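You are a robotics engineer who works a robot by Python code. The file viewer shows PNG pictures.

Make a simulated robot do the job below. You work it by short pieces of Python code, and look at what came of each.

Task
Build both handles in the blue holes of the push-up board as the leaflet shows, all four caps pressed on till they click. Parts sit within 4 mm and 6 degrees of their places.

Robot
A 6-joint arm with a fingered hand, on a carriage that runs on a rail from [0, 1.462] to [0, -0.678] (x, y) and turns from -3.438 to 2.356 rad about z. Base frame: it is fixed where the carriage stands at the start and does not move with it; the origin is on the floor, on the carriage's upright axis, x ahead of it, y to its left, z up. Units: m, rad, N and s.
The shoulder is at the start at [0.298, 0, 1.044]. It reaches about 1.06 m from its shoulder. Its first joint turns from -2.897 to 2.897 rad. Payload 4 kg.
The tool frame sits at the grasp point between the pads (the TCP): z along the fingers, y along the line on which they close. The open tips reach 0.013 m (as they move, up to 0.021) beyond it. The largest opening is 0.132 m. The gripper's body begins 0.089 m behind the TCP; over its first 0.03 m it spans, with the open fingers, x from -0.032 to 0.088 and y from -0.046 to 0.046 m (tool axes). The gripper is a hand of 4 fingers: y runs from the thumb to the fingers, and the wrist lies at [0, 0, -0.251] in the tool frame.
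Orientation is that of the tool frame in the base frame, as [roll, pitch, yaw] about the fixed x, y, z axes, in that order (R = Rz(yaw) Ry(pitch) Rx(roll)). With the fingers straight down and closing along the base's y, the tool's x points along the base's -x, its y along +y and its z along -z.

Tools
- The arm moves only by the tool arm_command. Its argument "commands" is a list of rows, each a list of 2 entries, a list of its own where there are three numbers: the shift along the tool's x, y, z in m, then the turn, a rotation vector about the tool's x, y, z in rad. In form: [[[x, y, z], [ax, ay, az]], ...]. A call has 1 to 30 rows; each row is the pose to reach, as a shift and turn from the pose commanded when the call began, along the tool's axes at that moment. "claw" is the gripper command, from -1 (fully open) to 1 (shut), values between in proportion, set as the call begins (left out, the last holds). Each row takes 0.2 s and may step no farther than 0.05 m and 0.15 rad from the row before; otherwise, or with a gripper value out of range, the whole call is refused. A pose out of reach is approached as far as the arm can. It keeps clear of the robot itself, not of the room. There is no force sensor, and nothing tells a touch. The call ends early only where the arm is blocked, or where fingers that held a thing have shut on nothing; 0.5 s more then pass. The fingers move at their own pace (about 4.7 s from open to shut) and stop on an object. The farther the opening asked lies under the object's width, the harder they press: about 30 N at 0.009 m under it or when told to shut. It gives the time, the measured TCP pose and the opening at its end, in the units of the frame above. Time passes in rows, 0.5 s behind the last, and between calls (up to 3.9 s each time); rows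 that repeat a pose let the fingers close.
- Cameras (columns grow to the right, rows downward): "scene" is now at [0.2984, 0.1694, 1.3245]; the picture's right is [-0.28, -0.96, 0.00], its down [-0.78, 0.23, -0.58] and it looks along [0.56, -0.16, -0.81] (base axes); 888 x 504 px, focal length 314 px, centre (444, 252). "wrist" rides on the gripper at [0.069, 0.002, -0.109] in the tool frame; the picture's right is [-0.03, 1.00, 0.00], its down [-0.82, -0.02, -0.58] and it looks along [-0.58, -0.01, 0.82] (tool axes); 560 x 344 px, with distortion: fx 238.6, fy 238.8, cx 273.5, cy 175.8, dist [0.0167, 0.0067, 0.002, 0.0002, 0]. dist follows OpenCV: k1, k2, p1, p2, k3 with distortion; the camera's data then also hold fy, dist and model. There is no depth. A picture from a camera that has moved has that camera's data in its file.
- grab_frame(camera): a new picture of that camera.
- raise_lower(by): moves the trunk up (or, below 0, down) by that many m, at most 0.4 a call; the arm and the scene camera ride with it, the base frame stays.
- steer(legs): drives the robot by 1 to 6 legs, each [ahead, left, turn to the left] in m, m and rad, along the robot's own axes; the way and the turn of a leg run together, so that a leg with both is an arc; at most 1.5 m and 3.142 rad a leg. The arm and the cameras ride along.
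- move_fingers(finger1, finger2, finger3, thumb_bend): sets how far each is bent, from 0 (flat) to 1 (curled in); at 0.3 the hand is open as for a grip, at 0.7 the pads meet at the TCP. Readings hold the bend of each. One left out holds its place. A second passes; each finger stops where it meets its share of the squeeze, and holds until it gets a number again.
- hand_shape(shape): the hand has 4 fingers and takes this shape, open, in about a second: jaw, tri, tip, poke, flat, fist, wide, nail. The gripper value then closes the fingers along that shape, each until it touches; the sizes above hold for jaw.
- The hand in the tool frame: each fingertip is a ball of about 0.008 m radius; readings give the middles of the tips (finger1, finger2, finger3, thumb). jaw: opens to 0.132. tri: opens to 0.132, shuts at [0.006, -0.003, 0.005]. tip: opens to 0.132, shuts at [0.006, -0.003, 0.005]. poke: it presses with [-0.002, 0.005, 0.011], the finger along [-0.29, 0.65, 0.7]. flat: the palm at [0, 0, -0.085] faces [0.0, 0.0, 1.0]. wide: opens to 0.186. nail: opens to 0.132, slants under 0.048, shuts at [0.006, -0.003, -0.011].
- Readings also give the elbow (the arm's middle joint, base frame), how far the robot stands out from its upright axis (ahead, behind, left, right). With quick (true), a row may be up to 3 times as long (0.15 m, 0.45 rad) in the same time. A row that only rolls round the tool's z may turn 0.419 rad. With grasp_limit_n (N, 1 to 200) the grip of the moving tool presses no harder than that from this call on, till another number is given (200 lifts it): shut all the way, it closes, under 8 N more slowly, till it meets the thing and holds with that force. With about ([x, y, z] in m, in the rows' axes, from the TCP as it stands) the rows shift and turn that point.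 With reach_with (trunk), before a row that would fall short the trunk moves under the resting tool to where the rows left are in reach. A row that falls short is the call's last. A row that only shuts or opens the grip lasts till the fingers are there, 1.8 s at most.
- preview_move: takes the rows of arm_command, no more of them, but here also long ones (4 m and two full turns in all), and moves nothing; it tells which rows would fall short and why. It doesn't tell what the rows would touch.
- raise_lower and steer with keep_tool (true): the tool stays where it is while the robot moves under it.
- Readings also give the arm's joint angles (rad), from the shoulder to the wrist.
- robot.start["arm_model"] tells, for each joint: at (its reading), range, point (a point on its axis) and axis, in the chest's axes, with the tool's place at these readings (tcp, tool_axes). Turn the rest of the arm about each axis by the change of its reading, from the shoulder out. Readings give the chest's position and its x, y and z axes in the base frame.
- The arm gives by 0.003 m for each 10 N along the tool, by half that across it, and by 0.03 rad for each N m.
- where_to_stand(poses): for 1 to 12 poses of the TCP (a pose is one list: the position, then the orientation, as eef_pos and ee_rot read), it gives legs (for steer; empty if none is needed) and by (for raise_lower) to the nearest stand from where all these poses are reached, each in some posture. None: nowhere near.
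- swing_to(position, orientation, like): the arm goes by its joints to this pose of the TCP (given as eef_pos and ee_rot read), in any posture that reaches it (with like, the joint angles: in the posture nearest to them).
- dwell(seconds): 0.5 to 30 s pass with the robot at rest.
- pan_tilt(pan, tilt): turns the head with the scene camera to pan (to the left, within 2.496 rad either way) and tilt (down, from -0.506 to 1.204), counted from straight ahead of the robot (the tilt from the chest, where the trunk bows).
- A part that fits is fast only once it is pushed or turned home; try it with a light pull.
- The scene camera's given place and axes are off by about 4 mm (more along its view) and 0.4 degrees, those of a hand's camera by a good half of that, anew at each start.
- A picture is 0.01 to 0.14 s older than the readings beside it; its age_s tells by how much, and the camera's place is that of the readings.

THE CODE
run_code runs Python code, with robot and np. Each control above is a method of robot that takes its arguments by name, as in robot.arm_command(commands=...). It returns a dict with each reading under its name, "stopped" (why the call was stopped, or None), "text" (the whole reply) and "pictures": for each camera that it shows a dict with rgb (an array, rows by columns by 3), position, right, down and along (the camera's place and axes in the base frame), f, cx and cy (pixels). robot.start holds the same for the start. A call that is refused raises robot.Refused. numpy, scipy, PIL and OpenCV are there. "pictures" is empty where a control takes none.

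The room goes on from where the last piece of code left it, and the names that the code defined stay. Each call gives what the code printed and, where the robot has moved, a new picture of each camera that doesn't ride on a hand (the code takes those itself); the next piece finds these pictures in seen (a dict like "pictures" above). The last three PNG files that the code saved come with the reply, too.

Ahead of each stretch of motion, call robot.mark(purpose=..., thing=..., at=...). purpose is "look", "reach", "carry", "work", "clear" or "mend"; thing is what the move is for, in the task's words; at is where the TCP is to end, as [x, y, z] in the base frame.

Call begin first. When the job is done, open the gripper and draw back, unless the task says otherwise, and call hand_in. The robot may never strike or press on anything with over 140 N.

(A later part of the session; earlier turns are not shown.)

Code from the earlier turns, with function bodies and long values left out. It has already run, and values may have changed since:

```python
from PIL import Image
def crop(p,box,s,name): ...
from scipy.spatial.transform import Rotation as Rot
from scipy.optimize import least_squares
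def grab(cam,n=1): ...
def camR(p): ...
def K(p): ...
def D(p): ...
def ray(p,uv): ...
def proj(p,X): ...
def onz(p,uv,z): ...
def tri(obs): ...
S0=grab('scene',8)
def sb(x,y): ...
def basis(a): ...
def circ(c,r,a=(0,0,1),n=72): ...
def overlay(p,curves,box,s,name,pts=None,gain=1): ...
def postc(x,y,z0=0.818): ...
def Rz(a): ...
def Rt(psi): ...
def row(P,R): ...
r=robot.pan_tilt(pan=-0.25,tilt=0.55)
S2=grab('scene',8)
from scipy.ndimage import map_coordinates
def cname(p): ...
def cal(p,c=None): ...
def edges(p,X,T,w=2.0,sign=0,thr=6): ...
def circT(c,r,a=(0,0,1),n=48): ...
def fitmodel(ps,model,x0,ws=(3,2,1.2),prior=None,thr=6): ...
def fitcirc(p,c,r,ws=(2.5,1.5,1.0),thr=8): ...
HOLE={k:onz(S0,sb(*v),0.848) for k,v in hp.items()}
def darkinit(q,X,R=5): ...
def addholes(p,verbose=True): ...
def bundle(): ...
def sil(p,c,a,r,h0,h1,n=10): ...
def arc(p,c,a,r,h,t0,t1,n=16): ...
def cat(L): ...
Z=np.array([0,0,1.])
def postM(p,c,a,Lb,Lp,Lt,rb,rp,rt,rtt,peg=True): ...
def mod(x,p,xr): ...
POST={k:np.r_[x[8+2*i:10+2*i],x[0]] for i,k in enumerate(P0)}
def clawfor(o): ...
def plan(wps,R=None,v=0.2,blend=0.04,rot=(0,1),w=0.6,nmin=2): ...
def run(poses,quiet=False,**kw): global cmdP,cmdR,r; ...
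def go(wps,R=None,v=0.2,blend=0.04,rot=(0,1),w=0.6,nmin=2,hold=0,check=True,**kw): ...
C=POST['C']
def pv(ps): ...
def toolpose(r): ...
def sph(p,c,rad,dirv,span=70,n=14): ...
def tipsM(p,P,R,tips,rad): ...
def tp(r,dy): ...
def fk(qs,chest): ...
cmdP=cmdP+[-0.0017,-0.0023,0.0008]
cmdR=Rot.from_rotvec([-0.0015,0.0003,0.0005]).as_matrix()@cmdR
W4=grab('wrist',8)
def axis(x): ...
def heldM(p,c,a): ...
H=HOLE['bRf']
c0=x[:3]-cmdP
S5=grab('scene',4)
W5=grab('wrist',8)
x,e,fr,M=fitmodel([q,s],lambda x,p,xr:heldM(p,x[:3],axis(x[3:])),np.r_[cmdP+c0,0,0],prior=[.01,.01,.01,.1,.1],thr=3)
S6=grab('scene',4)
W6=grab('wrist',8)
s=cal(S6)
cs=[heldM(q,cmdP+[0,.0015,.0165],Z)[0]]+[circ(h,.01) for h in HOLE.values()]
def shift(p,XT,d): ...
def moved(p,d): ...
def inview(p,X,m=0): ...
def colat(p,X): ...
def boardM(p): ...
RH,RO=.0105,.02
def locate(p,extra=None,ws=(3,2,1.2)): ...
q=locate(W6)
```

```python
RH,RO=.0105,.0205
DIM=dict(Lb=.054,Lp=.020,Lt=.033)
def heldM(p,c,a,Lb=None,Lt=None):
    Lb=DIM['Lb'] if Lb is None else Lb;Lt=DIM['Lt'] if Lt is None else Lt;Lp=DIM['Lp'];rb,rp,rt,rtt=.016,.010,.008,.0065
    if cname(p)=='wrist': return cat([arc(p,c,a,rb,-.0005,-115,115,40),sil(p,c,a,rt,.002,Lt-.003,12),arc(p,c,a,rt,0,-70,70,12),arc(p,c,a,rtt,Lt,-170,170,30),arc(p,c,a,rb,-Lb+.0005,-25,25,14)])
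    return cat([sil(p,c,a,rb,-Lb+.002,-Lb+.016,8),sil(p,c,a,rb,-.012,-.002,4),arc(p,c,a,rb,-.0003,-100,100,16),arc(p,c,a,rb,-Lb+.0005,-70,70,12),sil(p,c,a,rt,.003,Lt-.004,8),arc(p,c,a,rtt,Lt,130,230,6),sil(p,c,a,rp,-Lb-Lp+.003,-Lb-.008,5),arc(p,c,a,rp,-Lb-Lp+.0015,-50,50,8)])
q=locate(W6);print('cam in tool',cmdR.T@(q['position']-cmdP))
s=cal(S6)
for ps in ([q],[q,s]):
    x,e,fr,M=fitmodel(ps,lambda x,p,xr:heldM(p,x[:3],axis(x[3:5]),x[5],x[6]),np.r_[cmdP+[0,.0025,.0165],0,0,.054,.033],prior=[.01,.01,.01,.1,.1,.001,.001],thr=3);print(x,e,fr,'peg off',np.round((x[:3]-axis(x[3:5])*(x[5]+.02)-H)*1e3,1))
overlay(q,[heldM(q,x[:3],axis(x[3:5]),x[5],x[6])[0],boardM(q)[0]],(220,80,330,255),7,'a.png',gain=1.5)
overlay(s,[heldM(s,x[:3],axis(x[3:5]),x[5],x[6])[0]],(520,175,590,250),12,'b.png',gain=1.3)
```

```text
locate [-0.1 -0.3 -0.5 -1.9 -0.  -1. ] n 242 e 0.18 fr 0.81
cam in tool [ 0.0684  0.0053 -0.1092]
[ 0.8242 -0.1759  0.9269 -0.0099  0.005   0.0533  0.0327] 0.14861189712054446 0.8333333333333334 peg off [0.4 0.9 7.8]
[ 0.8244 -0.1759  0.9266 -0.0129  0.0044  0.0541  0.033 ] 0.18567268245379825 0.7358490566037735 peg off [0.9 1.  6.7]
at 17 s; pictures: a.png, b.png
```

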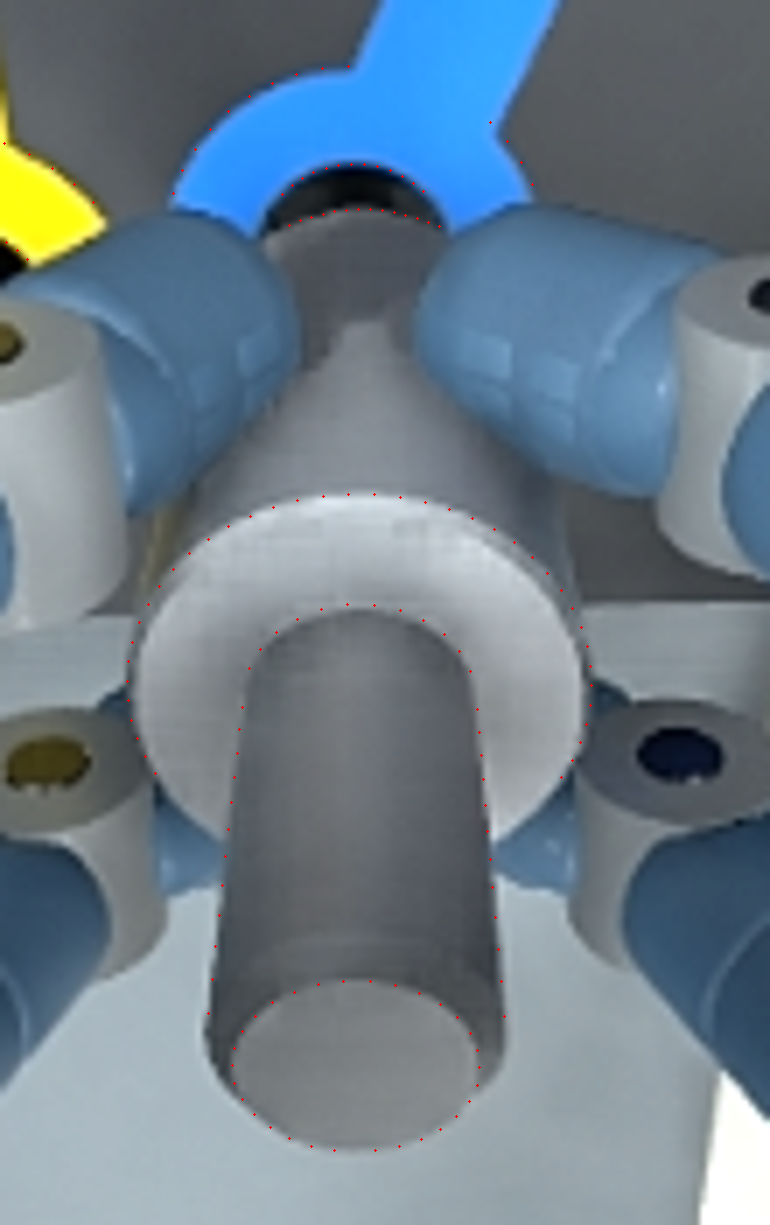

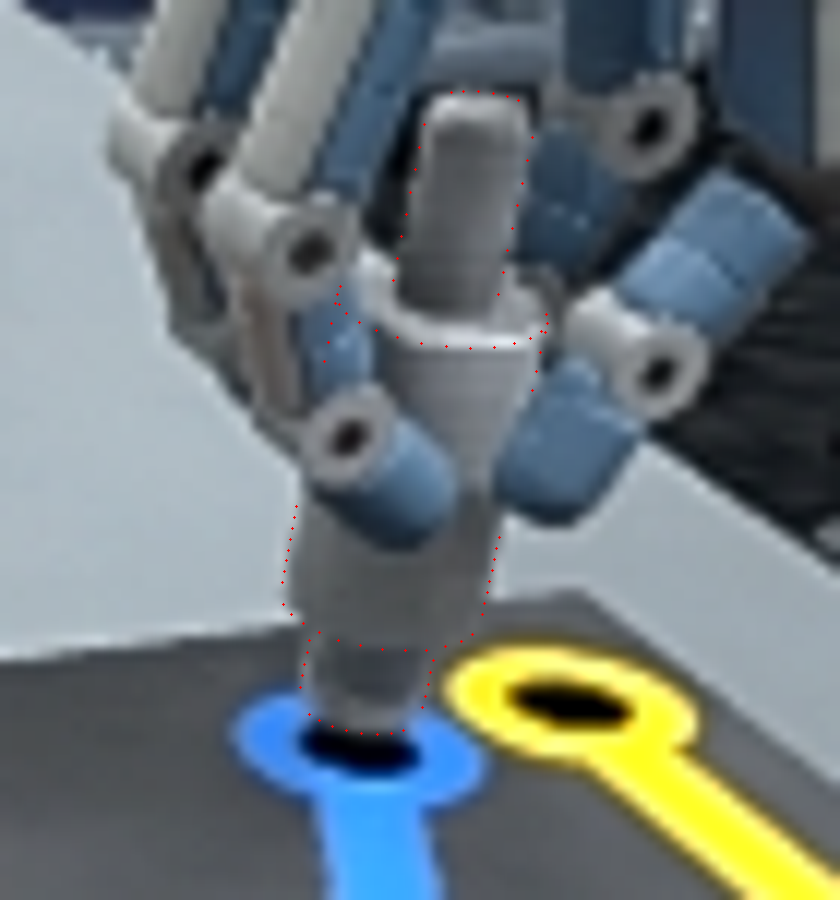

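```python
def look(n=6):
    global Sx,Wx
    grab('wrist',5);Sx=grab('scene',3);Wx=grab('wrist',n);return Sx,Wx
def around(p,X,w,h):
    u,v=proj(p,X)[0].astype(int);return (u-w//2,v-h//2,u+w//2,v+h//2)
def side(a,b,name='a.png'):
    h=max(a.shape[0],b.shape[0]);Image.fromarray(np.hstack([np.pad(i,((0,h-i.shape[0]),(0,0),(0,0))) for i in(a,b)])).save(name)
def measpost(c0,H,a0=(0,0),ws=(4,2,1.2)):
    global q,s
    S,W=look();q=locate(W);s=cal(S);print('cam in tool',cmdR.T@(q['position']-cmdP))
    x,e,fr,M=fitmodel([q,s],lambda x,p,xr:heldM(p,x[:3],axis(x[3:5])),np.r_[c0,a0],ws=ws,prior=[.01,.01,.01,.1,.1],thr=3)
    off=x[:3]-axis(x[3:5])*.074-H
    print('post',x,'e %.2f fr %.2f'%(e,fr),'rel tcp',np.round((x[:3]-cmdP)*1e3,1),'peg off',np.round(off*1e3,1))
    side(overlay(q,[heldM(q,x[:3],axis(x[3:5]))[0],boardM(q)[0]],(200,70,350,260),4,None,gain=1.4),overlay(s,[heldM(s,x[:3],axis(x[3:5]))[0]],around(s,x[:3]-[0,0,.02],80,108),7,None,gain=1.2))
    return x,off
T=cmdP-[0.0006,0.001,0]
go([(T[0],T[1],0.905),(T[0],T[1],0.881)],v=0.025,blend=0.003)
x,off=measpost(H+[0,0,.054],H);print(r['fingertips'])
```

```text
t 19.2 n 9 cmd [ 0.8239 -0.1792  0.881 ] err mm [ 1.   1.8 -0.7] rot mrad [-0.6 -1.   0.6] open 0.0083 stopped None
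locate [ 0.9 -0.1  0.5 -3.1 -0.1 -1.3] n 138 e 0.19 fr 0.78
cam in tool [ 0.0687  0.0047 -0.1099]
post [ 0.8231 -0.1791  0.9004 -0.019  -0.0209] e 0.19 fr 0.69 rel tcp [-0.8  0.1 19.4] peg off [ -0.   -0.4 -19.3]
[[0.0176, 0.0117, 0.0043], [-0.0182, 0.0057, 0.0033], [-0.0176, -0.0061, 0.0036], [0.0207, -0.0104, 0.0038]]
at 19 s; pictures: scene, a.png
```

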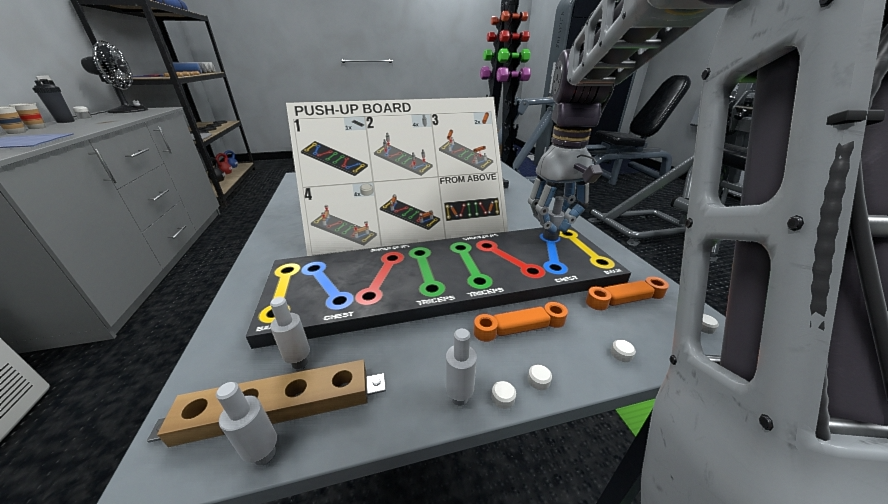

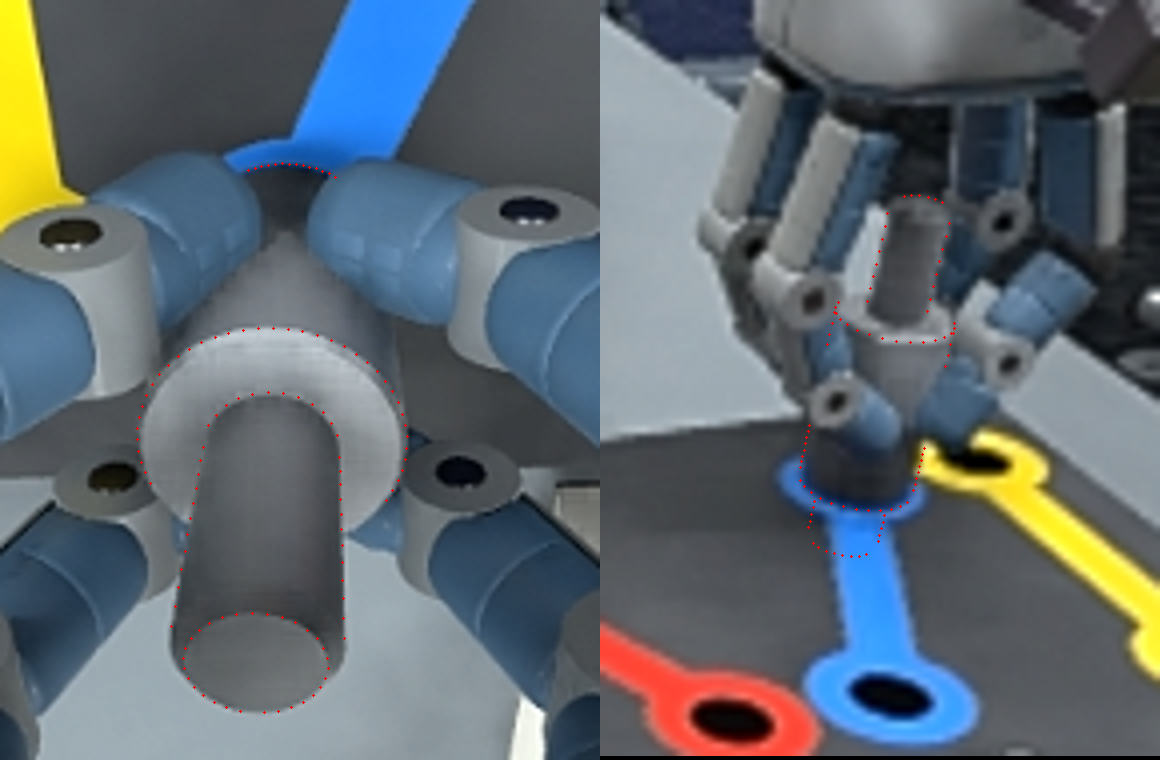

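```python
cmdP=cmdP+[0.001,0.0013,0]
CAMT=np.array([0.0694,0.0038,-0.1098])
robot.mark(purpose='clear',thing='post',at=[cmdP[0],cmdP[1],0.97])
run([(cmdP,cmdR)],claw=clawfor(0.048))
Dp=POST['D']
robot.mark(purpose='reach',thing='post',at=[Dp[0],Dp[1],0.877])
go([(cmdP[0],cmdP[1],0.99),(Dp[0],Dp[1],0.985),(Dp[0],Dp[1],0.877)],v=0.2,blend=0.04)
def standM(p,c,a=Z):
    return cat([arc(p,c,a,.016,-.0005,-115,115,40),sil(p,c,a,.008,.002,.030,12),arc(p,c,a,.008,0,-70,70,12),arc(p,c,a,.0065,.033,-170,170,30),arc(p,c,a,.016,-.0535,-60,60,14),sil(p,c,a,.016,-.05,-.003,10)])
def prepost(c):
    global q,s
    S,W=look();q=cal(W);s=cal(S)
    x,e,fr,M=fitmodel([q],lambda x,p,xr:standM(p,x),c,ws=(5,2.5,1.2),prior=[.01,.01,.001],thr=3)
    tcp=q['position']-cmdR@CAMT;print('post-tcp',np.round((x-tcp)*1e3,1),'e %.2f fr %.2f'%(e,fr))
    overlay(q,[standM(q,x)[0]],(100,30,450,300),3,'a.png',gain=1.3);return x-tcp
def seated(k,show=None):
    s=cal(Sx);x,e,fr,M=fitmodel([s],lambda x,p,xr:postM(p,HOLE[k]+[0,0,x[0]]+axis(x[1:])*.054,axis(x[1:]),.054,.02,.033,.016,.01,.008,.0065,peg=False),[0,0,0],prior=[.01,.01,.01],thr=3);print(k,'dz,tilt',x,e,fr)
    if show: crop(s,around(s,HOLE[k]+[0,0,.04],130,110),7,show)
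d=prepost(Dp);seated('bRf','b.png')
```

```text
t 20.9 n 1 cmd [ 0.8249 -0.1779  0.881 ] err mm [-0.1  0.5 -1.2] rot mrad [-0.6  1.   0.6] open 0.0496 stopped None
t 24.7 n 17 cmd [0.5429 0.097  0.877 ] err mm [ 1.   2.2 -0.4] rot mrad [-0.6  2.   0.6] open 0.0494 stopped None
post-tcp [-0.6 -0.8 17. ] e 0.20 fr 0.80
bRf dz,tilt [ 0.0007 -0.0109  0.0163] 0.23459561529516557 0.696078431372549
at 25 s; pictures: scene, a.png, b.png
```

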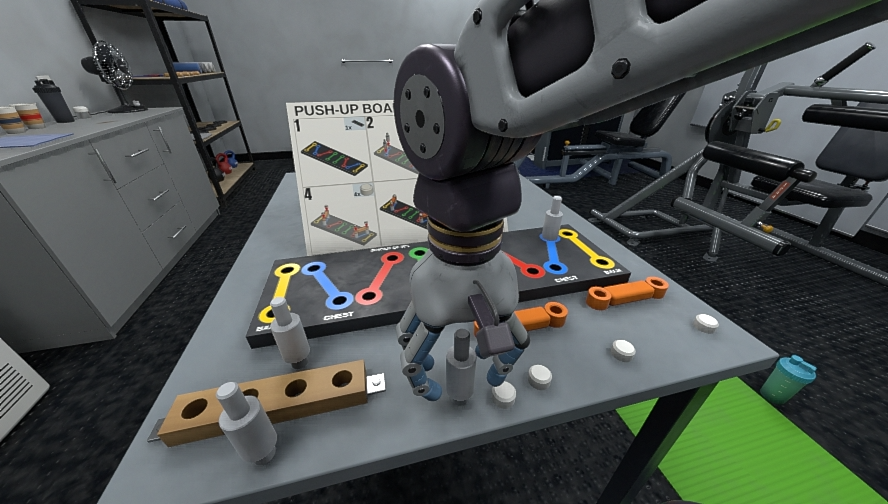

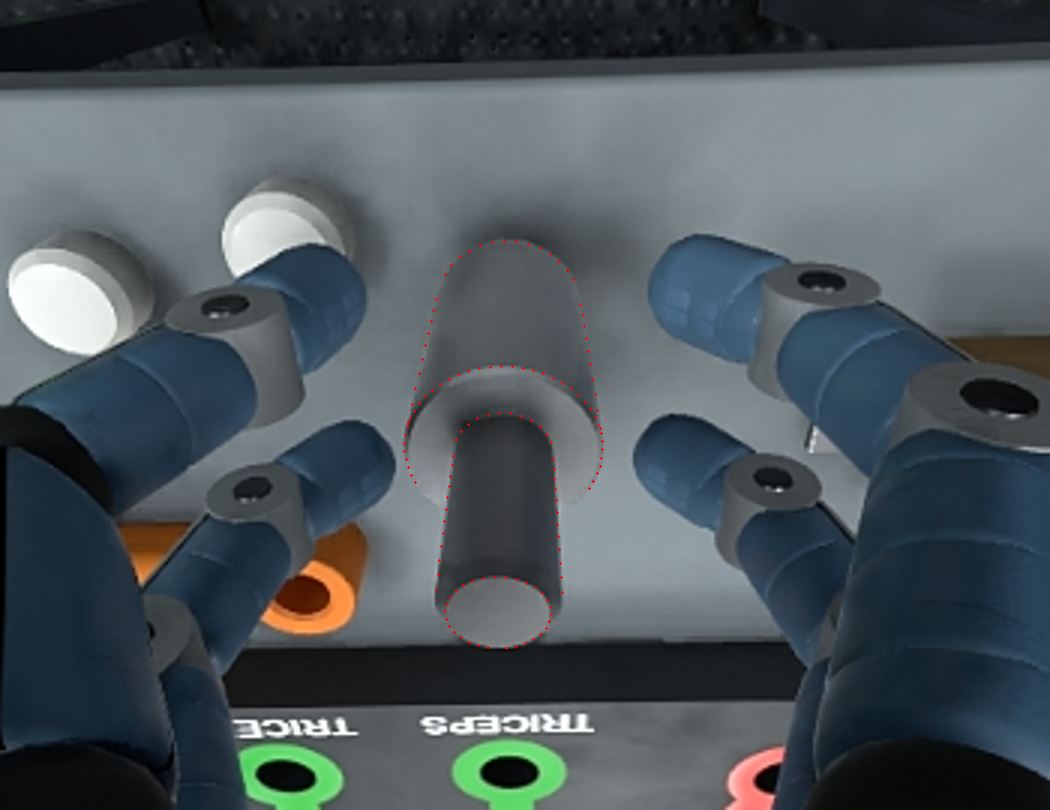

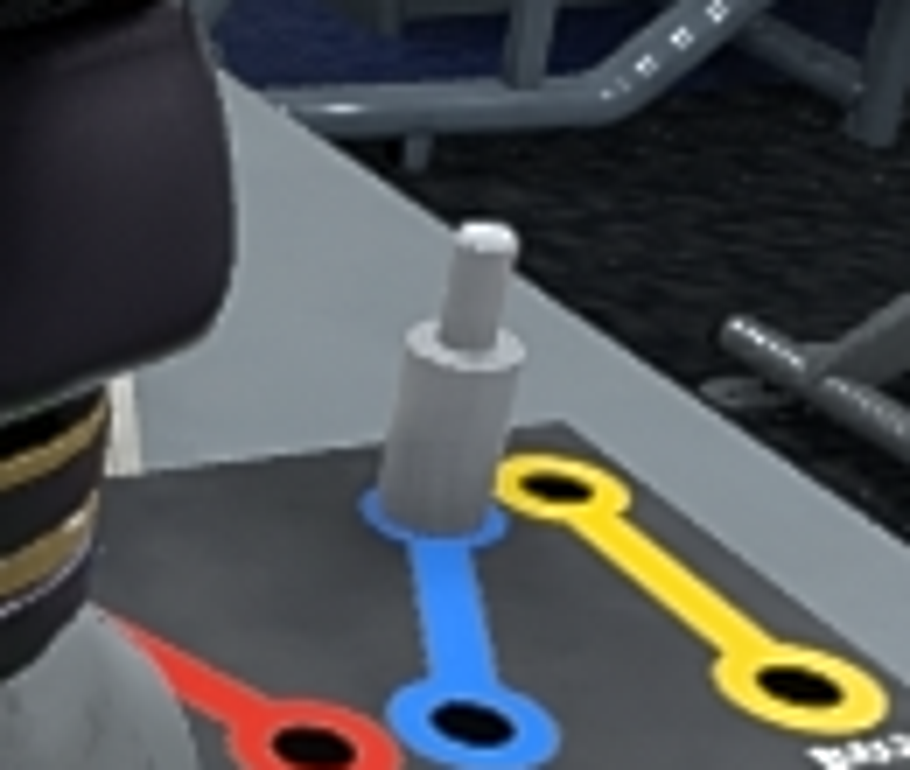

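```python
def gripcarry(k,d,zc=0.945,via=None):
    global H
    run([(cmdP+[d[0],d[1],0],cmdR)],claw=1,grasp_limit_n=15);print(r['fingertips'])
    W=grab('wrist',3);q=cal(W);tcp=q['position']-cmdR@CAMT
    x,e,fr,M=fitmodel([q],lambda x,p,xr:heldM(p,x[:3],axis(x[3:5])),np.r_[tcp+[0,0,.017],0,0],ws=(5,2.5,1.2),prior=[.01,.01,.01,.1,.1],thr=3);print('held',x[:3]-tcp,x[3:],e,fr)
    overlay(q,[heldM(q,x[:3],axis(x[3:5]))[0]],(200,70,350,260),4,'b.png',gain=1.4)
    assert fr>0.45 and abs(x[3:]).max()<0.06
    H=HOLE[k];robot.mark(purpose='carry',thing='post',at=[H[0],H[1],0.882])
    go([(cmdP[0],cmdP[1],zc)]+(via or [])+[(H[0],H[1],zc),(H[0],H[1],0.910)],v=0.17,blend=0.04)
    print(r['fingertips'])
    return measpost(cmdP+x[:3]-tcp,H,x[3:])
x,off=gripcarry('bRn',d)
```

```text
t 27.1 n 1 cmd [0.5423 0.0963 0.877 ] err mm [ 1.3  1.4 -0.9] rot mrad [-0.6  1.   0.6] open 0.0097 stopped None
[[0.0177, 0.0117, 0.0036], [-0.0184, 0.0058, 0.0035], [-0.0176, -0.0072, 0.0032], [0.0196, -0.0116, 0.004]]
held [-0.0019 -0.0001  0.019 ] [-0.0198 -0.0032] 0.13381656101634115 0.8333333333333334
t 30.4 n 14 cmd [ 0.7249 -0.1307  0.91  ] err mm [ 1.6 -0.6 -3.2] rot mrad [-0.6  2.   0.6] open 0.0089 stopped None
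[[0.0177, 0.0117, 0.0036], [-0.0184, 0.0058, 0.0035], [-0.0184, -0.0059, 0.0037], [0.0189, -0.0118, 0.0037]]
locate [-0.9  1.5 -0.2 -1.2 -2.7  0.5] n 337 e 0.18 fr 0.82
cam in tool [ 0.0699  0.0026 -0.1075]
post [ 0.7232 -0.1325  0.9263  0.0053 -0.0099] e 0.17 fr 0.70 rel tcp [-1.7 -1.8 16.3] peg off [-2.1 -1.1  6.6]
at 30 s; pictures: scene, b.png, a.png
```

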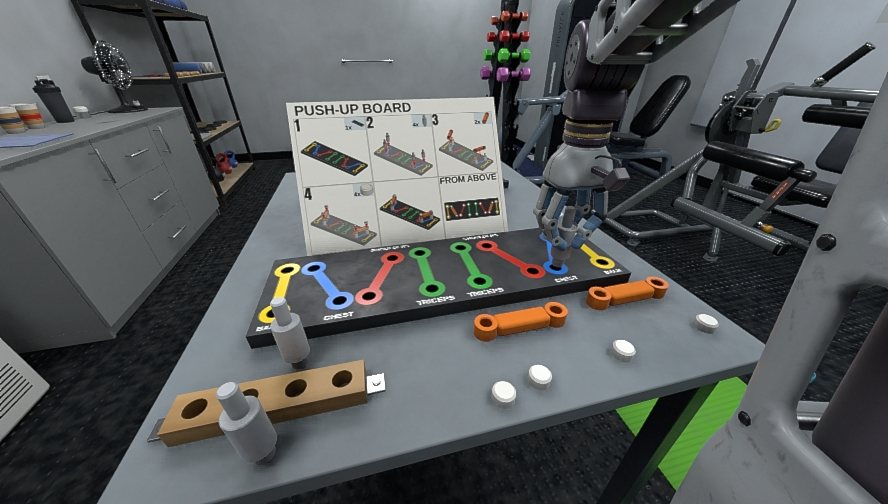

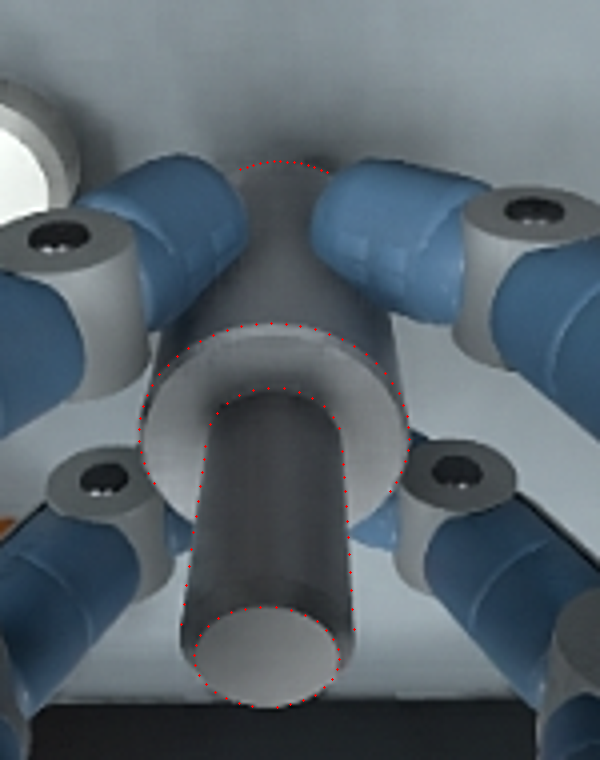

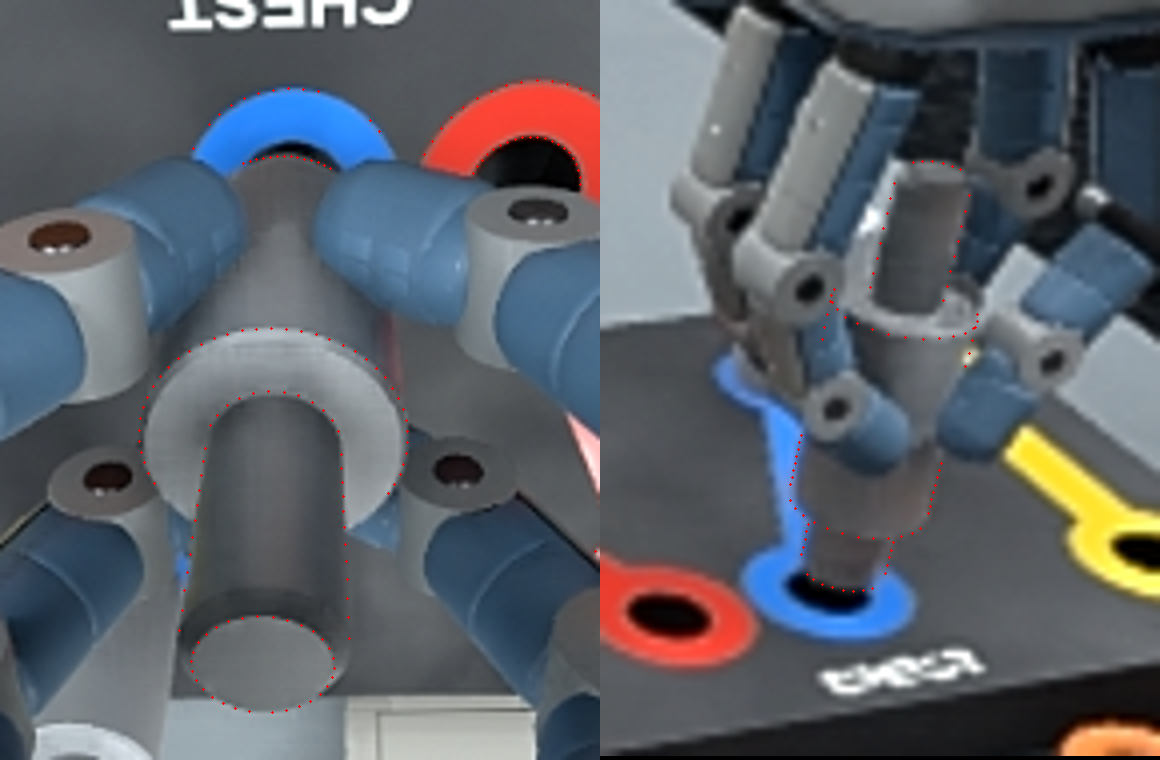

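```python
def insert(off,x):
    T=cmdP-off*[1,1,0];z0=cmdP[2]-off[2]
    go([(T[0],T[1],z0+0.003),(T[0],T[1],z0-0.0215)],v=0.025,blend=0.003)
    return measpost(H+[0,0,.054],H)
x,off=insert(off,x);print(r['fingertips'])
```

```text
t 32.5 n 8 cmd [ 0.7271 -0.1296  0.8819] err mm [ 0.2  0.2 -1.5] rot mrad [-0.6  1.   0.6] open 0.009 stopped None
locate [-0.9  1.4 -0.5 -1.8 -1.7 -0.1] n 255 e 0.22 fr 0.73
cam in tool [ 0.07    0.0029 -0.109 ]
post [ 0.7253 -0.1308  0.8999 -0.0009 -0.0094] e 0.18 fr 0.68 rel tcp [-1.7 -1.2 18. ] peg off [  0.4   0.6 -19.9]
[[0.0177, 0.0117, 0.0036], [-0.0184, 0.0058, 0.0035], [-0.0184, -0.0059, 0.0037], [0.0189, -0.0118, 0.0037]]
at 32 s; pictures: scene, a.png
```

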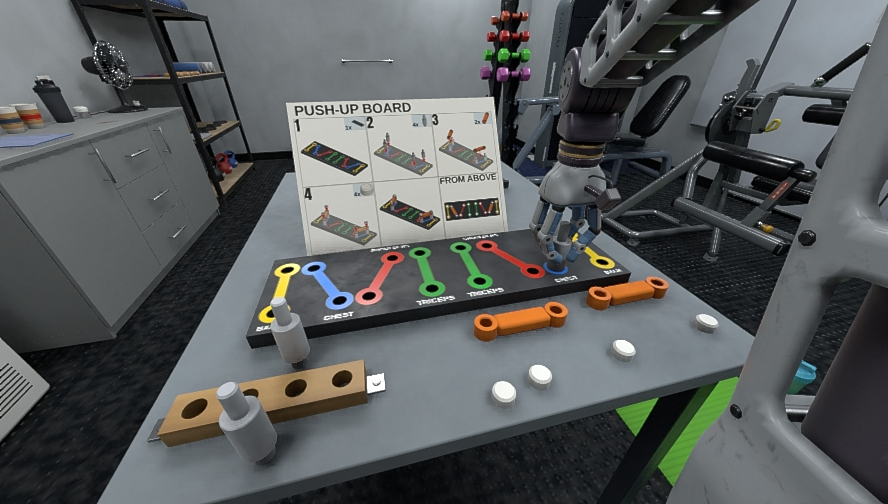

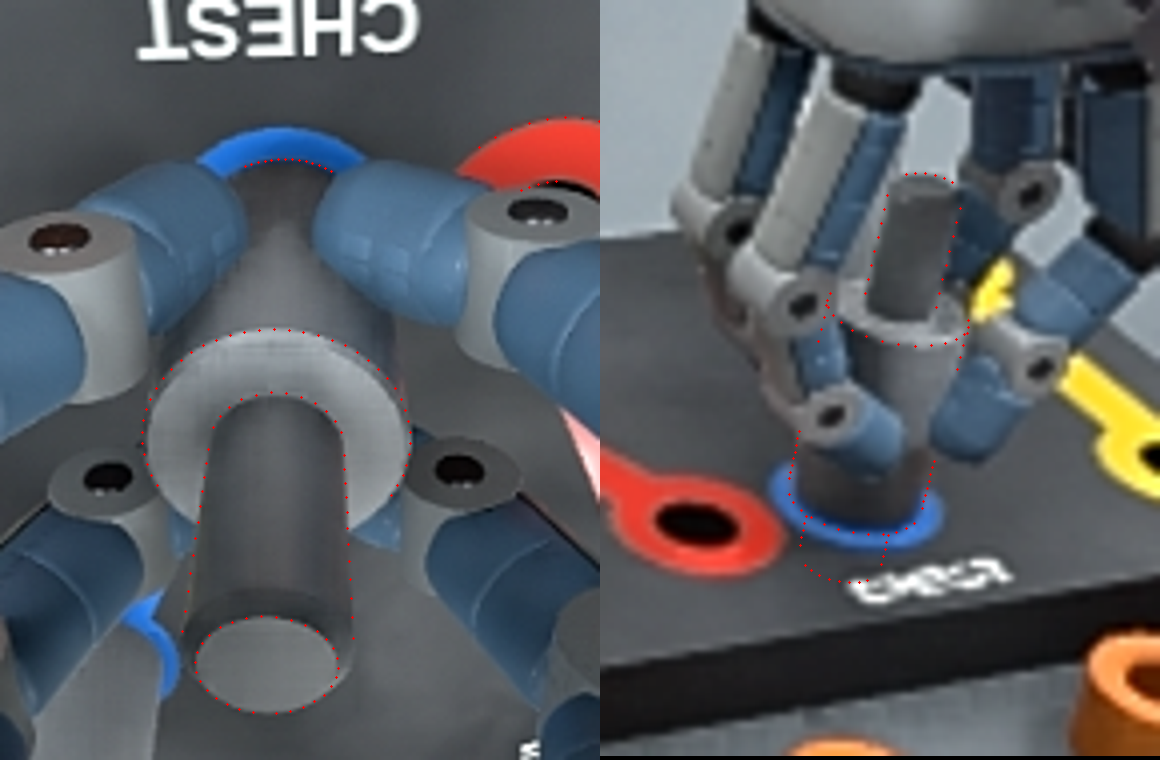

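```python
cmdP=cmdP+[-0.0005,-0.0007,-0.001]
def nextpost(k):
    robot.mark(purpose='clear',thing='post',at=[cmdP[0],cmdP[1],0.97])
    run([(cmdP,cmdR)],claw=clawfor(0.048))
    c=POST[k];robot.mark(purpose='reach',thing='post',at=[c[0],c[1],0.877])
    go([(cmdP[0],cmdP[1],0.99),(c[0],c[1],0.985),(c[0],c[1],0.877)],v=0.2,blend=0.04)
    return prepost(c)
d=nextpost('A');seated('bRf');seated('bRn','b.png')
```

```text
t 34.1 n 1 cmd [ 0.7266 -0.1303  0.8809] err mm [ 0.7  0.9 -0.6] rot mrad [-0.6  1.   0.6] open 0.0484 stopped None
t 38.2 n 18 cmd [0.64   0.2837 0.877 ] err mm [ 1.1 -0.   0.8] rot mrad [-0.6  1.   0.6] open 0.0483 stopped None
post-tcp [-0.2  1.6 15.7] e 0.20 fr 0.74
bRf dz,tilt [ 0.0003 -0.003   0.0107] 0.23446322534849862 0.6568627450980392
bRn dz,tilt [ 0.0011 -0.0318  0.0282] 0.19369347792510969 0.7745098039215687
at 38 s; pictures: scene, a.png, b.png
```

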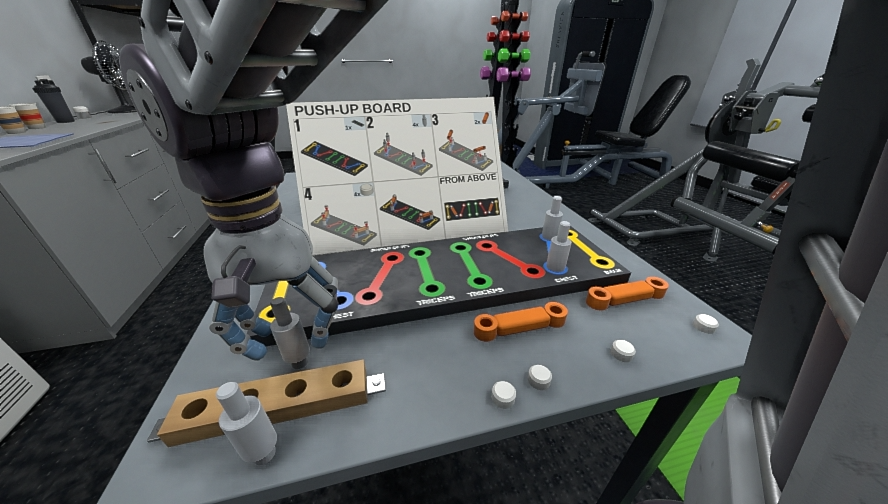

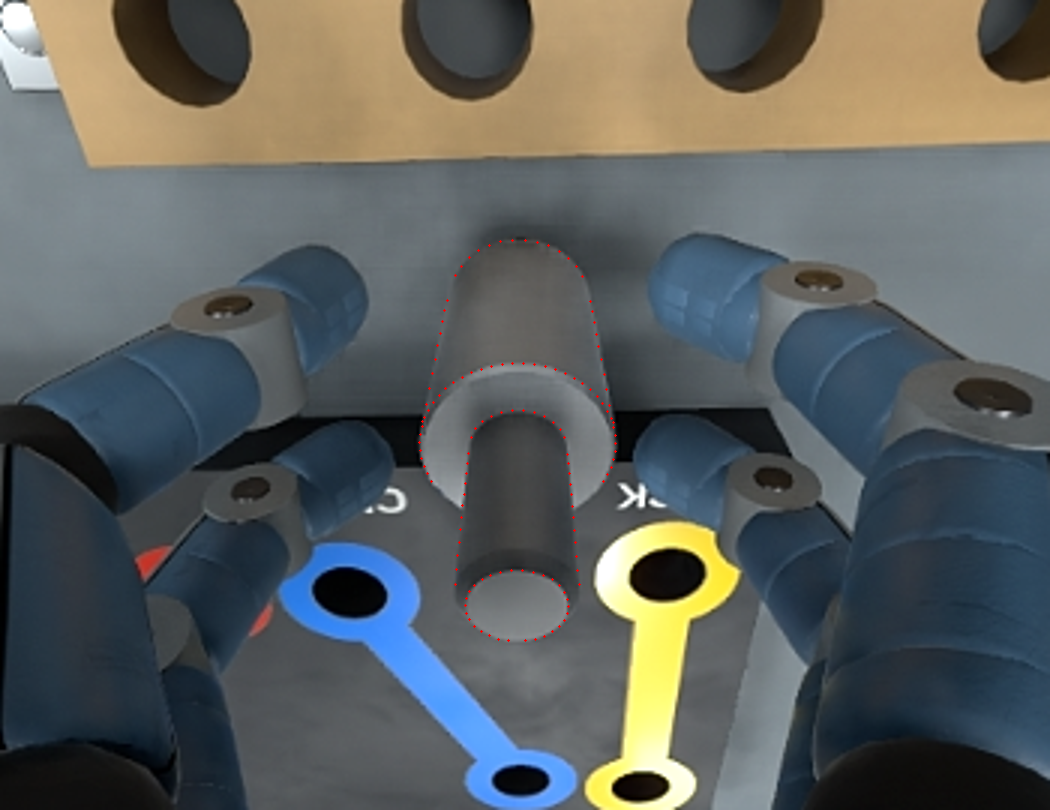

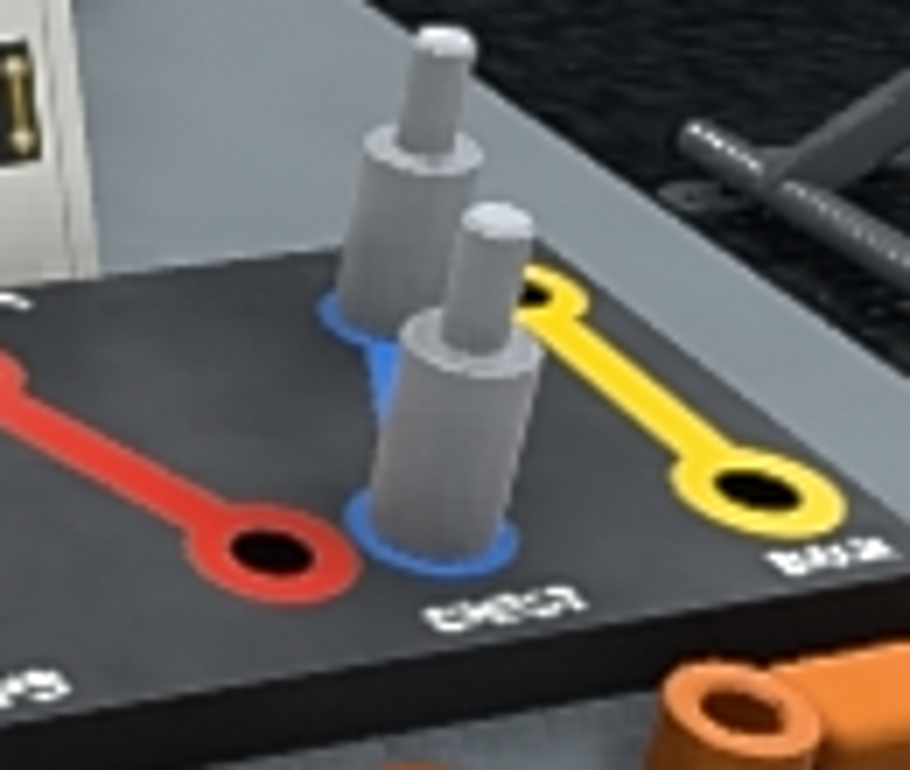

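```python
print('leaflet top',tri([(cal(S0),(267,30)),(cal(S2),(287,102))]))
x,off=gripcarry('bLf',d*[1,0.8,1],zc=0.935)
```

```text
leaflet top (array([1.0417, 0.2996, 1.0864]), [array([ 0.5, -0.1]), array([-0.6,  0.1])])
t 38.9 n 1 cmd [0.6398 0.285  0.877 ] err mm [1.5 1.  0.2] rot mrad [-0.6  1.   0.6] open 0.0332 stopped None
[[0.0181, 0.0254, 0.0054], [-0.0185, 0.0251, 0.0041], [-0.0184, -0.026, 0.0047], [0.0174, -0.0252, 0.0052]]
held [-0.0004 -0.0007  0.0156] [ 0.0059 -0.0011] 0.1636733260559275 0.7666666666666667
t 41.4 n 10 cmd [0.8246 0.2793 0.91  ] err mm [ 3.3  2.1 -0.5] rot mrad [-0.6  1.   0.6] open 0.0003 stopped None
[[0.0176, 0.0058, 0.0049], [-0.0179, 0.0072, 0.0038], [-0.0181, -0.007, 0.004], [0.0177, -0.0061, 0.0046]]
locate [-0.7 -0.1  0.5  1.1 -0.1 -1.6] n 246 e 0.19 fr 0.81
cam in tool [ 0.0672  0.0041 -0.1101]
post [ 0.8209  0.2793  0.9289  0.0054 -0.0179] e 0.38 fr 0.25 rel tcp [-3.7 -0.1 18.9] peg off [-4.1  1.3  9.2]
at 41 s; pictures: scene, b.png, a.png
```

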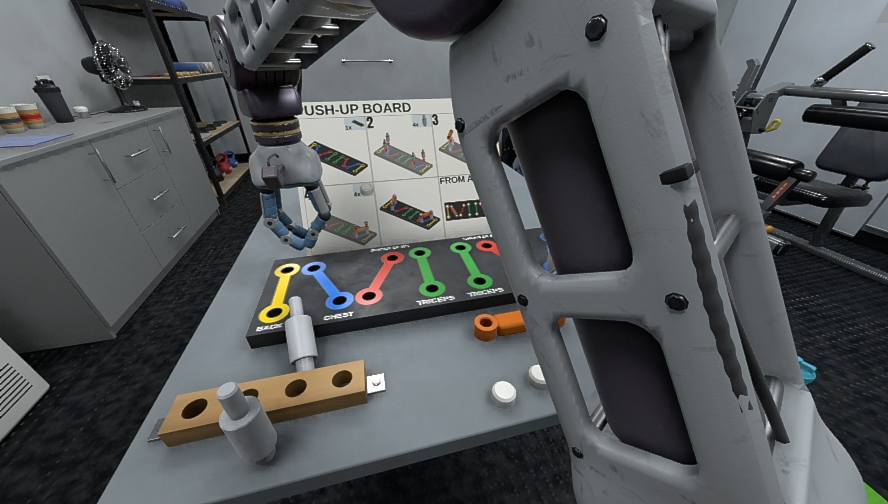

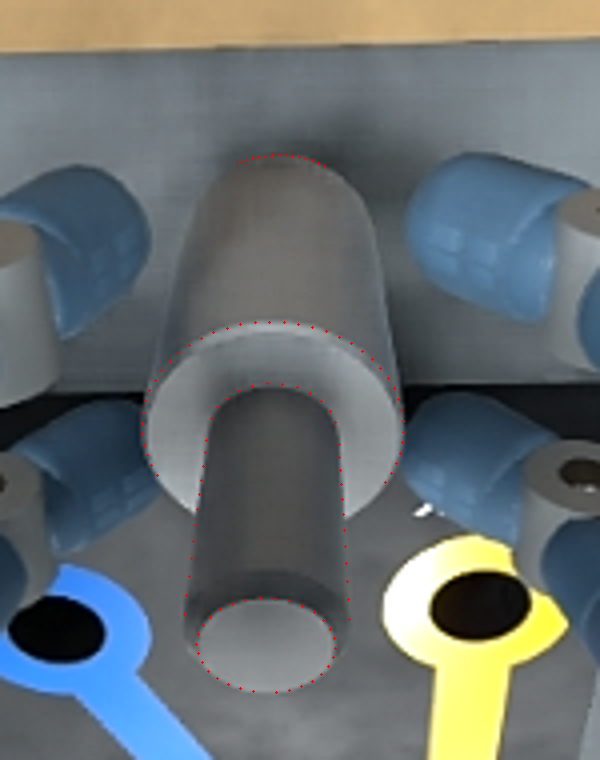

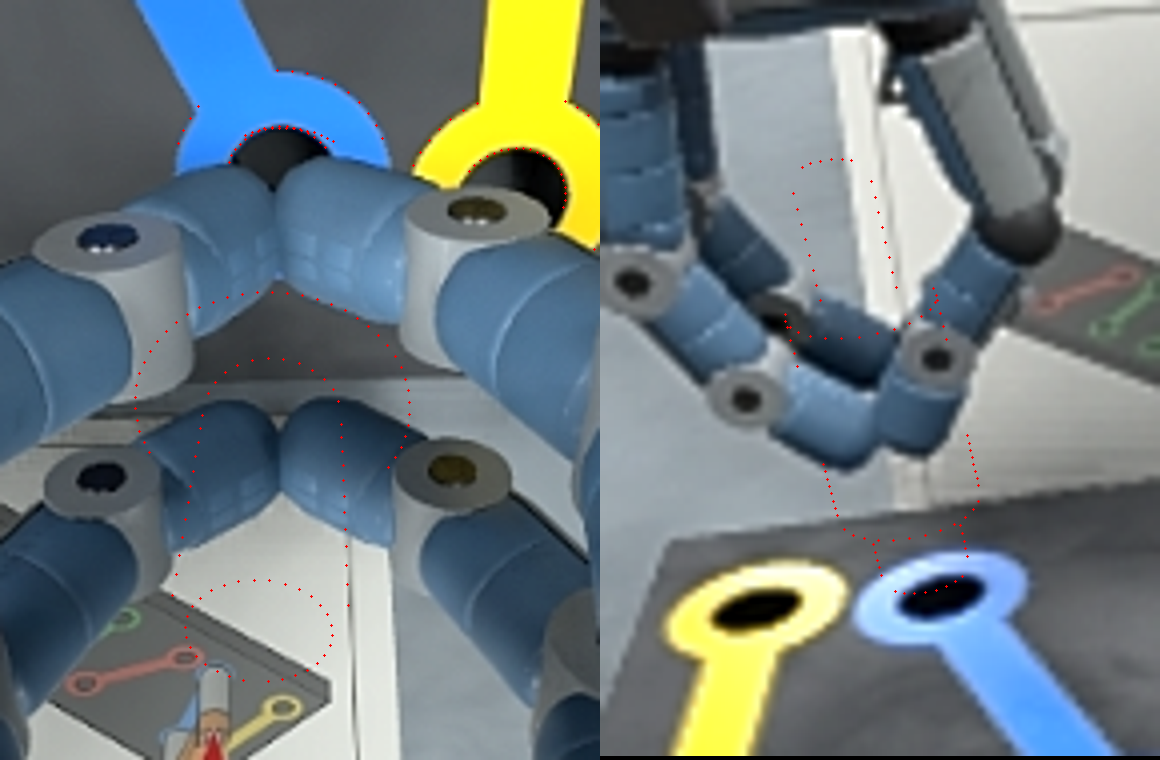

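```python
Sa=Sx;Sb=grab('scene',4)
side(overlay(Sa,[],(235,275,375,405),5,None),overlay(Sb,[],(235,275,375,405),5,None))
Image.fromarray(Sb['rgb']).save('b.png')
```

```text
at 41 s; pictures: a.png, b.png
```

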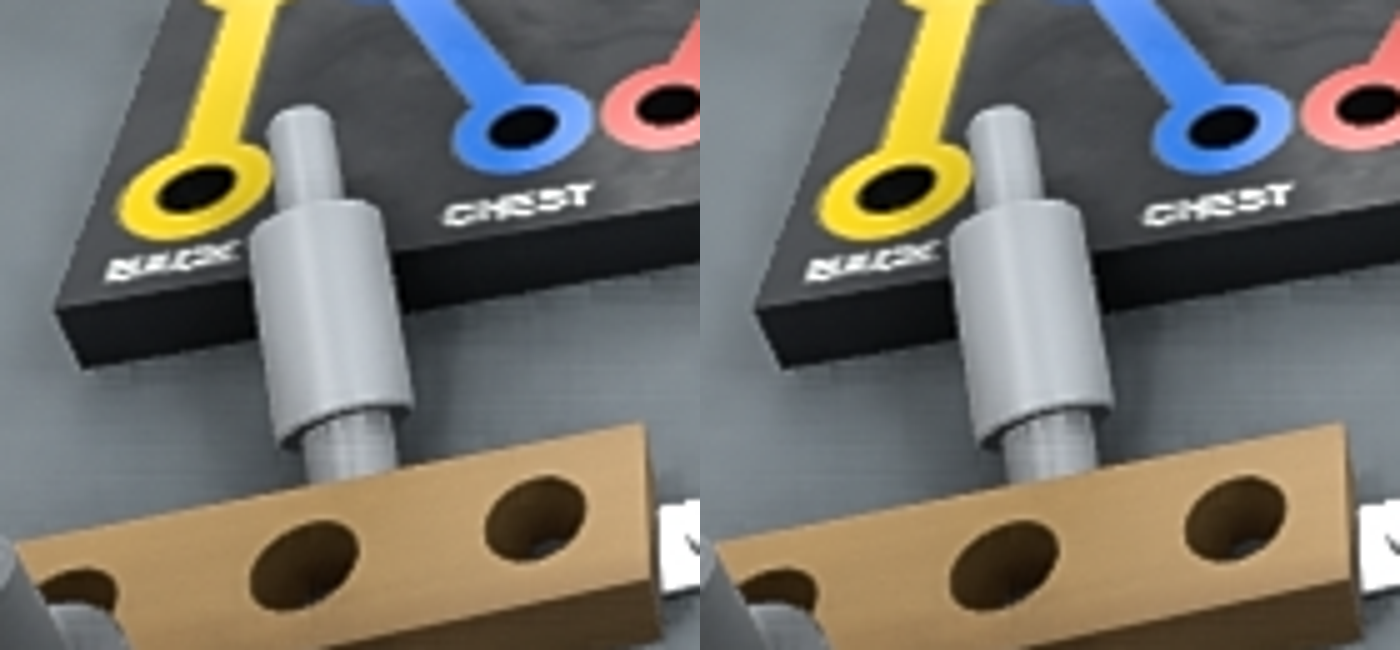

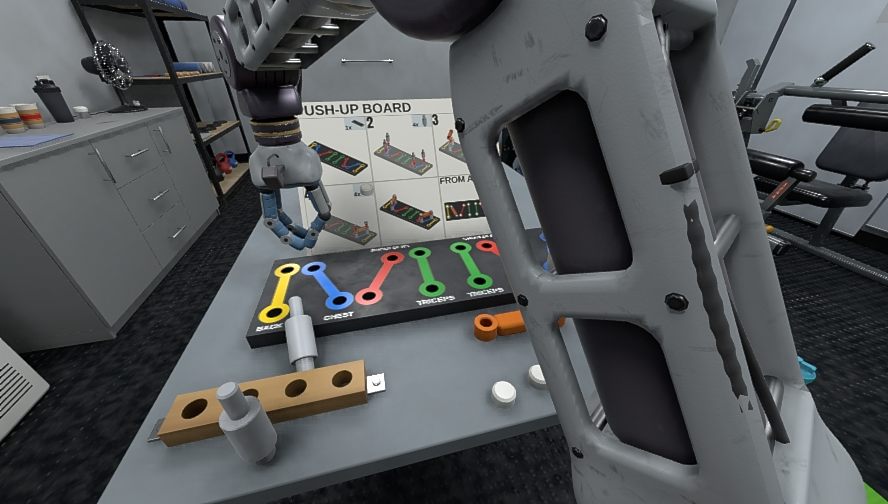

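```python
s=cal(Sb)
print('board edge',onz(s,(235+57/5,275+311/5),.8458),onz(s,(235+690/5,275+205/5),.8458),onz(s,(235+84/5,275+369/5),.8205))
print('block',tri([(cal(S0),(280+695/7,225+356/7)),(s,(235+643/5,275+424/5))]))
def ax2(az,el): return np.array([np.cos(el)*np.cos(az),np.cos(el)*np.sin(az),np.sin(el)])
def lyM(p,c,a): return cat([sil(p,c,a,.016,-.052,-.002,20),sil(p,c,a,.008,.006,.030,10),sil(p,c,a,.01,-.064,-.057,4),arc(p,c,a,.016,0,-80,80,20),arc(p,c,a,.016,-.0535,-80,80,20),arc(p,c,a,.0065,.033,-60,60,8)])
def res(x):
    c=x[:3];a=ax2(*x[3:]);e=c-a*.0725
    n=np.cross(a,[0,1,0]);n/=np.linalg.norm(n)
    return np.r_[proj(s,c+a*.033)[0]-(235+299/5,275+114/5),proj(s,c-a*.054)[0]-(235+344/5,275+430/5),(e[2]-.01*np.cos(x[4])-.8205)*1e3,((c-[.685,0,.8458])@n-.016)*1e3]
o=least_squares(res,[.69,.28,.87,0,.6]);print(o.x,o.fun)
x,e,fr,M=fitmodel([s],lambda x,p,xr:lyM(p,x[:3],ax2(*x[3:])),o.x,prior=[.002,.002,.001,.05,.03]);print(x,np.degrees(x[3:]),e,fr)
overlay(s,[lyM(s,x[:3],ax2(*x[3:]))[0]],(235,275,375,405),7,'a.png');XL=x.copy()
```

```text
board edge [0.6783 0.3494 0.8458] [0.6786 0.1858 0.8458] [0.6816 0.3512 0.8205]
block (array([0.6063, 0.2013, 0.8432]), [array([-0.,  0.]), array([ 0., -0.])])
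[0.6775 0.2823 0.8605 0.1527 0.4484] [ 0.2629  1.0143 -0.3008 -1.0645 -0.4436  0.4787]
[0.6713 0.2803 0.8654 0.1676 0.4801] [ 9.6034 27.5092] 0.15959208257578486 0.8620689655172413
at 41 s; pictures: a.png
```

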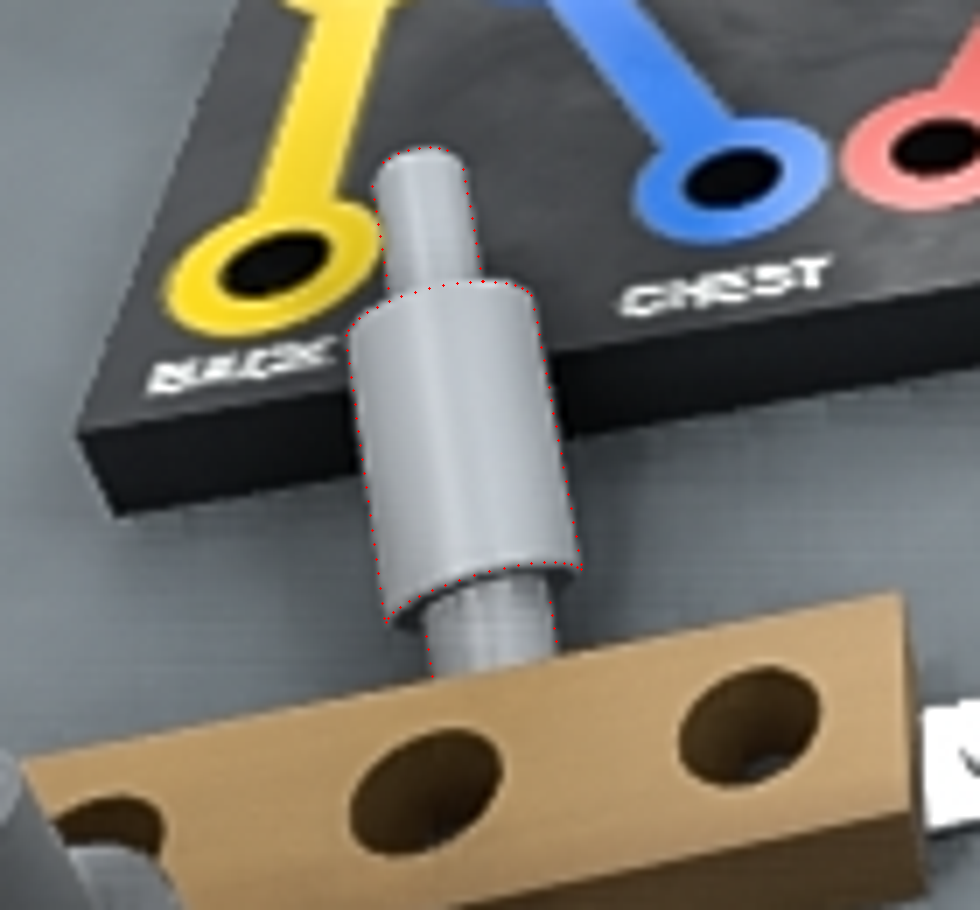

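```python
robot.mark(purpose='mend',thing='post',at=[0.656,0.278,0.858])
r=robot.hand_shape(shape='tri');print(r['text'])
S,W=look();crop(W,(0,0,560,344),2,'a.png');crop(S,(200,120,400,300),4,'b.png')
```

```text
clock: 42.3
eef_pos: [0.8276, 0.2814, 0.9096]
ee_rot: [-3.141, -0.001, -3.141]
opening: 0.125
shape: tri
bend: [0.31, 0.32, 0.32, 0.32]
fingertips: [[0.0175, 0.0717, 0.0071], [-0.0179, 0.0711, 0.0065], [-0.0178, -0.0706, 0.0064], [0.0179, -0.0733, 0.0061]]
joint angles: [-0.504, 0.417, 0.0, 1.408, 0.0, 1.316, -1.066]
elbow: [0.4994, 0.1031, 1.2166]
trunk travel left (down, up): [-0.159, 0.469]
robot x, y, heading: [-0.0023, -0.0001, 0.001]
stands out: [0.881, 0.3, 1.692, 0.908]
chest position: [0.3181, -0.0003, 0.8453]
chest axes: [[1.0, 0.0, 0.0], [0.0, 1.0, 0.0], [0.0, 0.0, 1.0]]
head pan, tilt: [-0.248, 0.552]
at 42 s; pictures: scene, a.png, b.png
```

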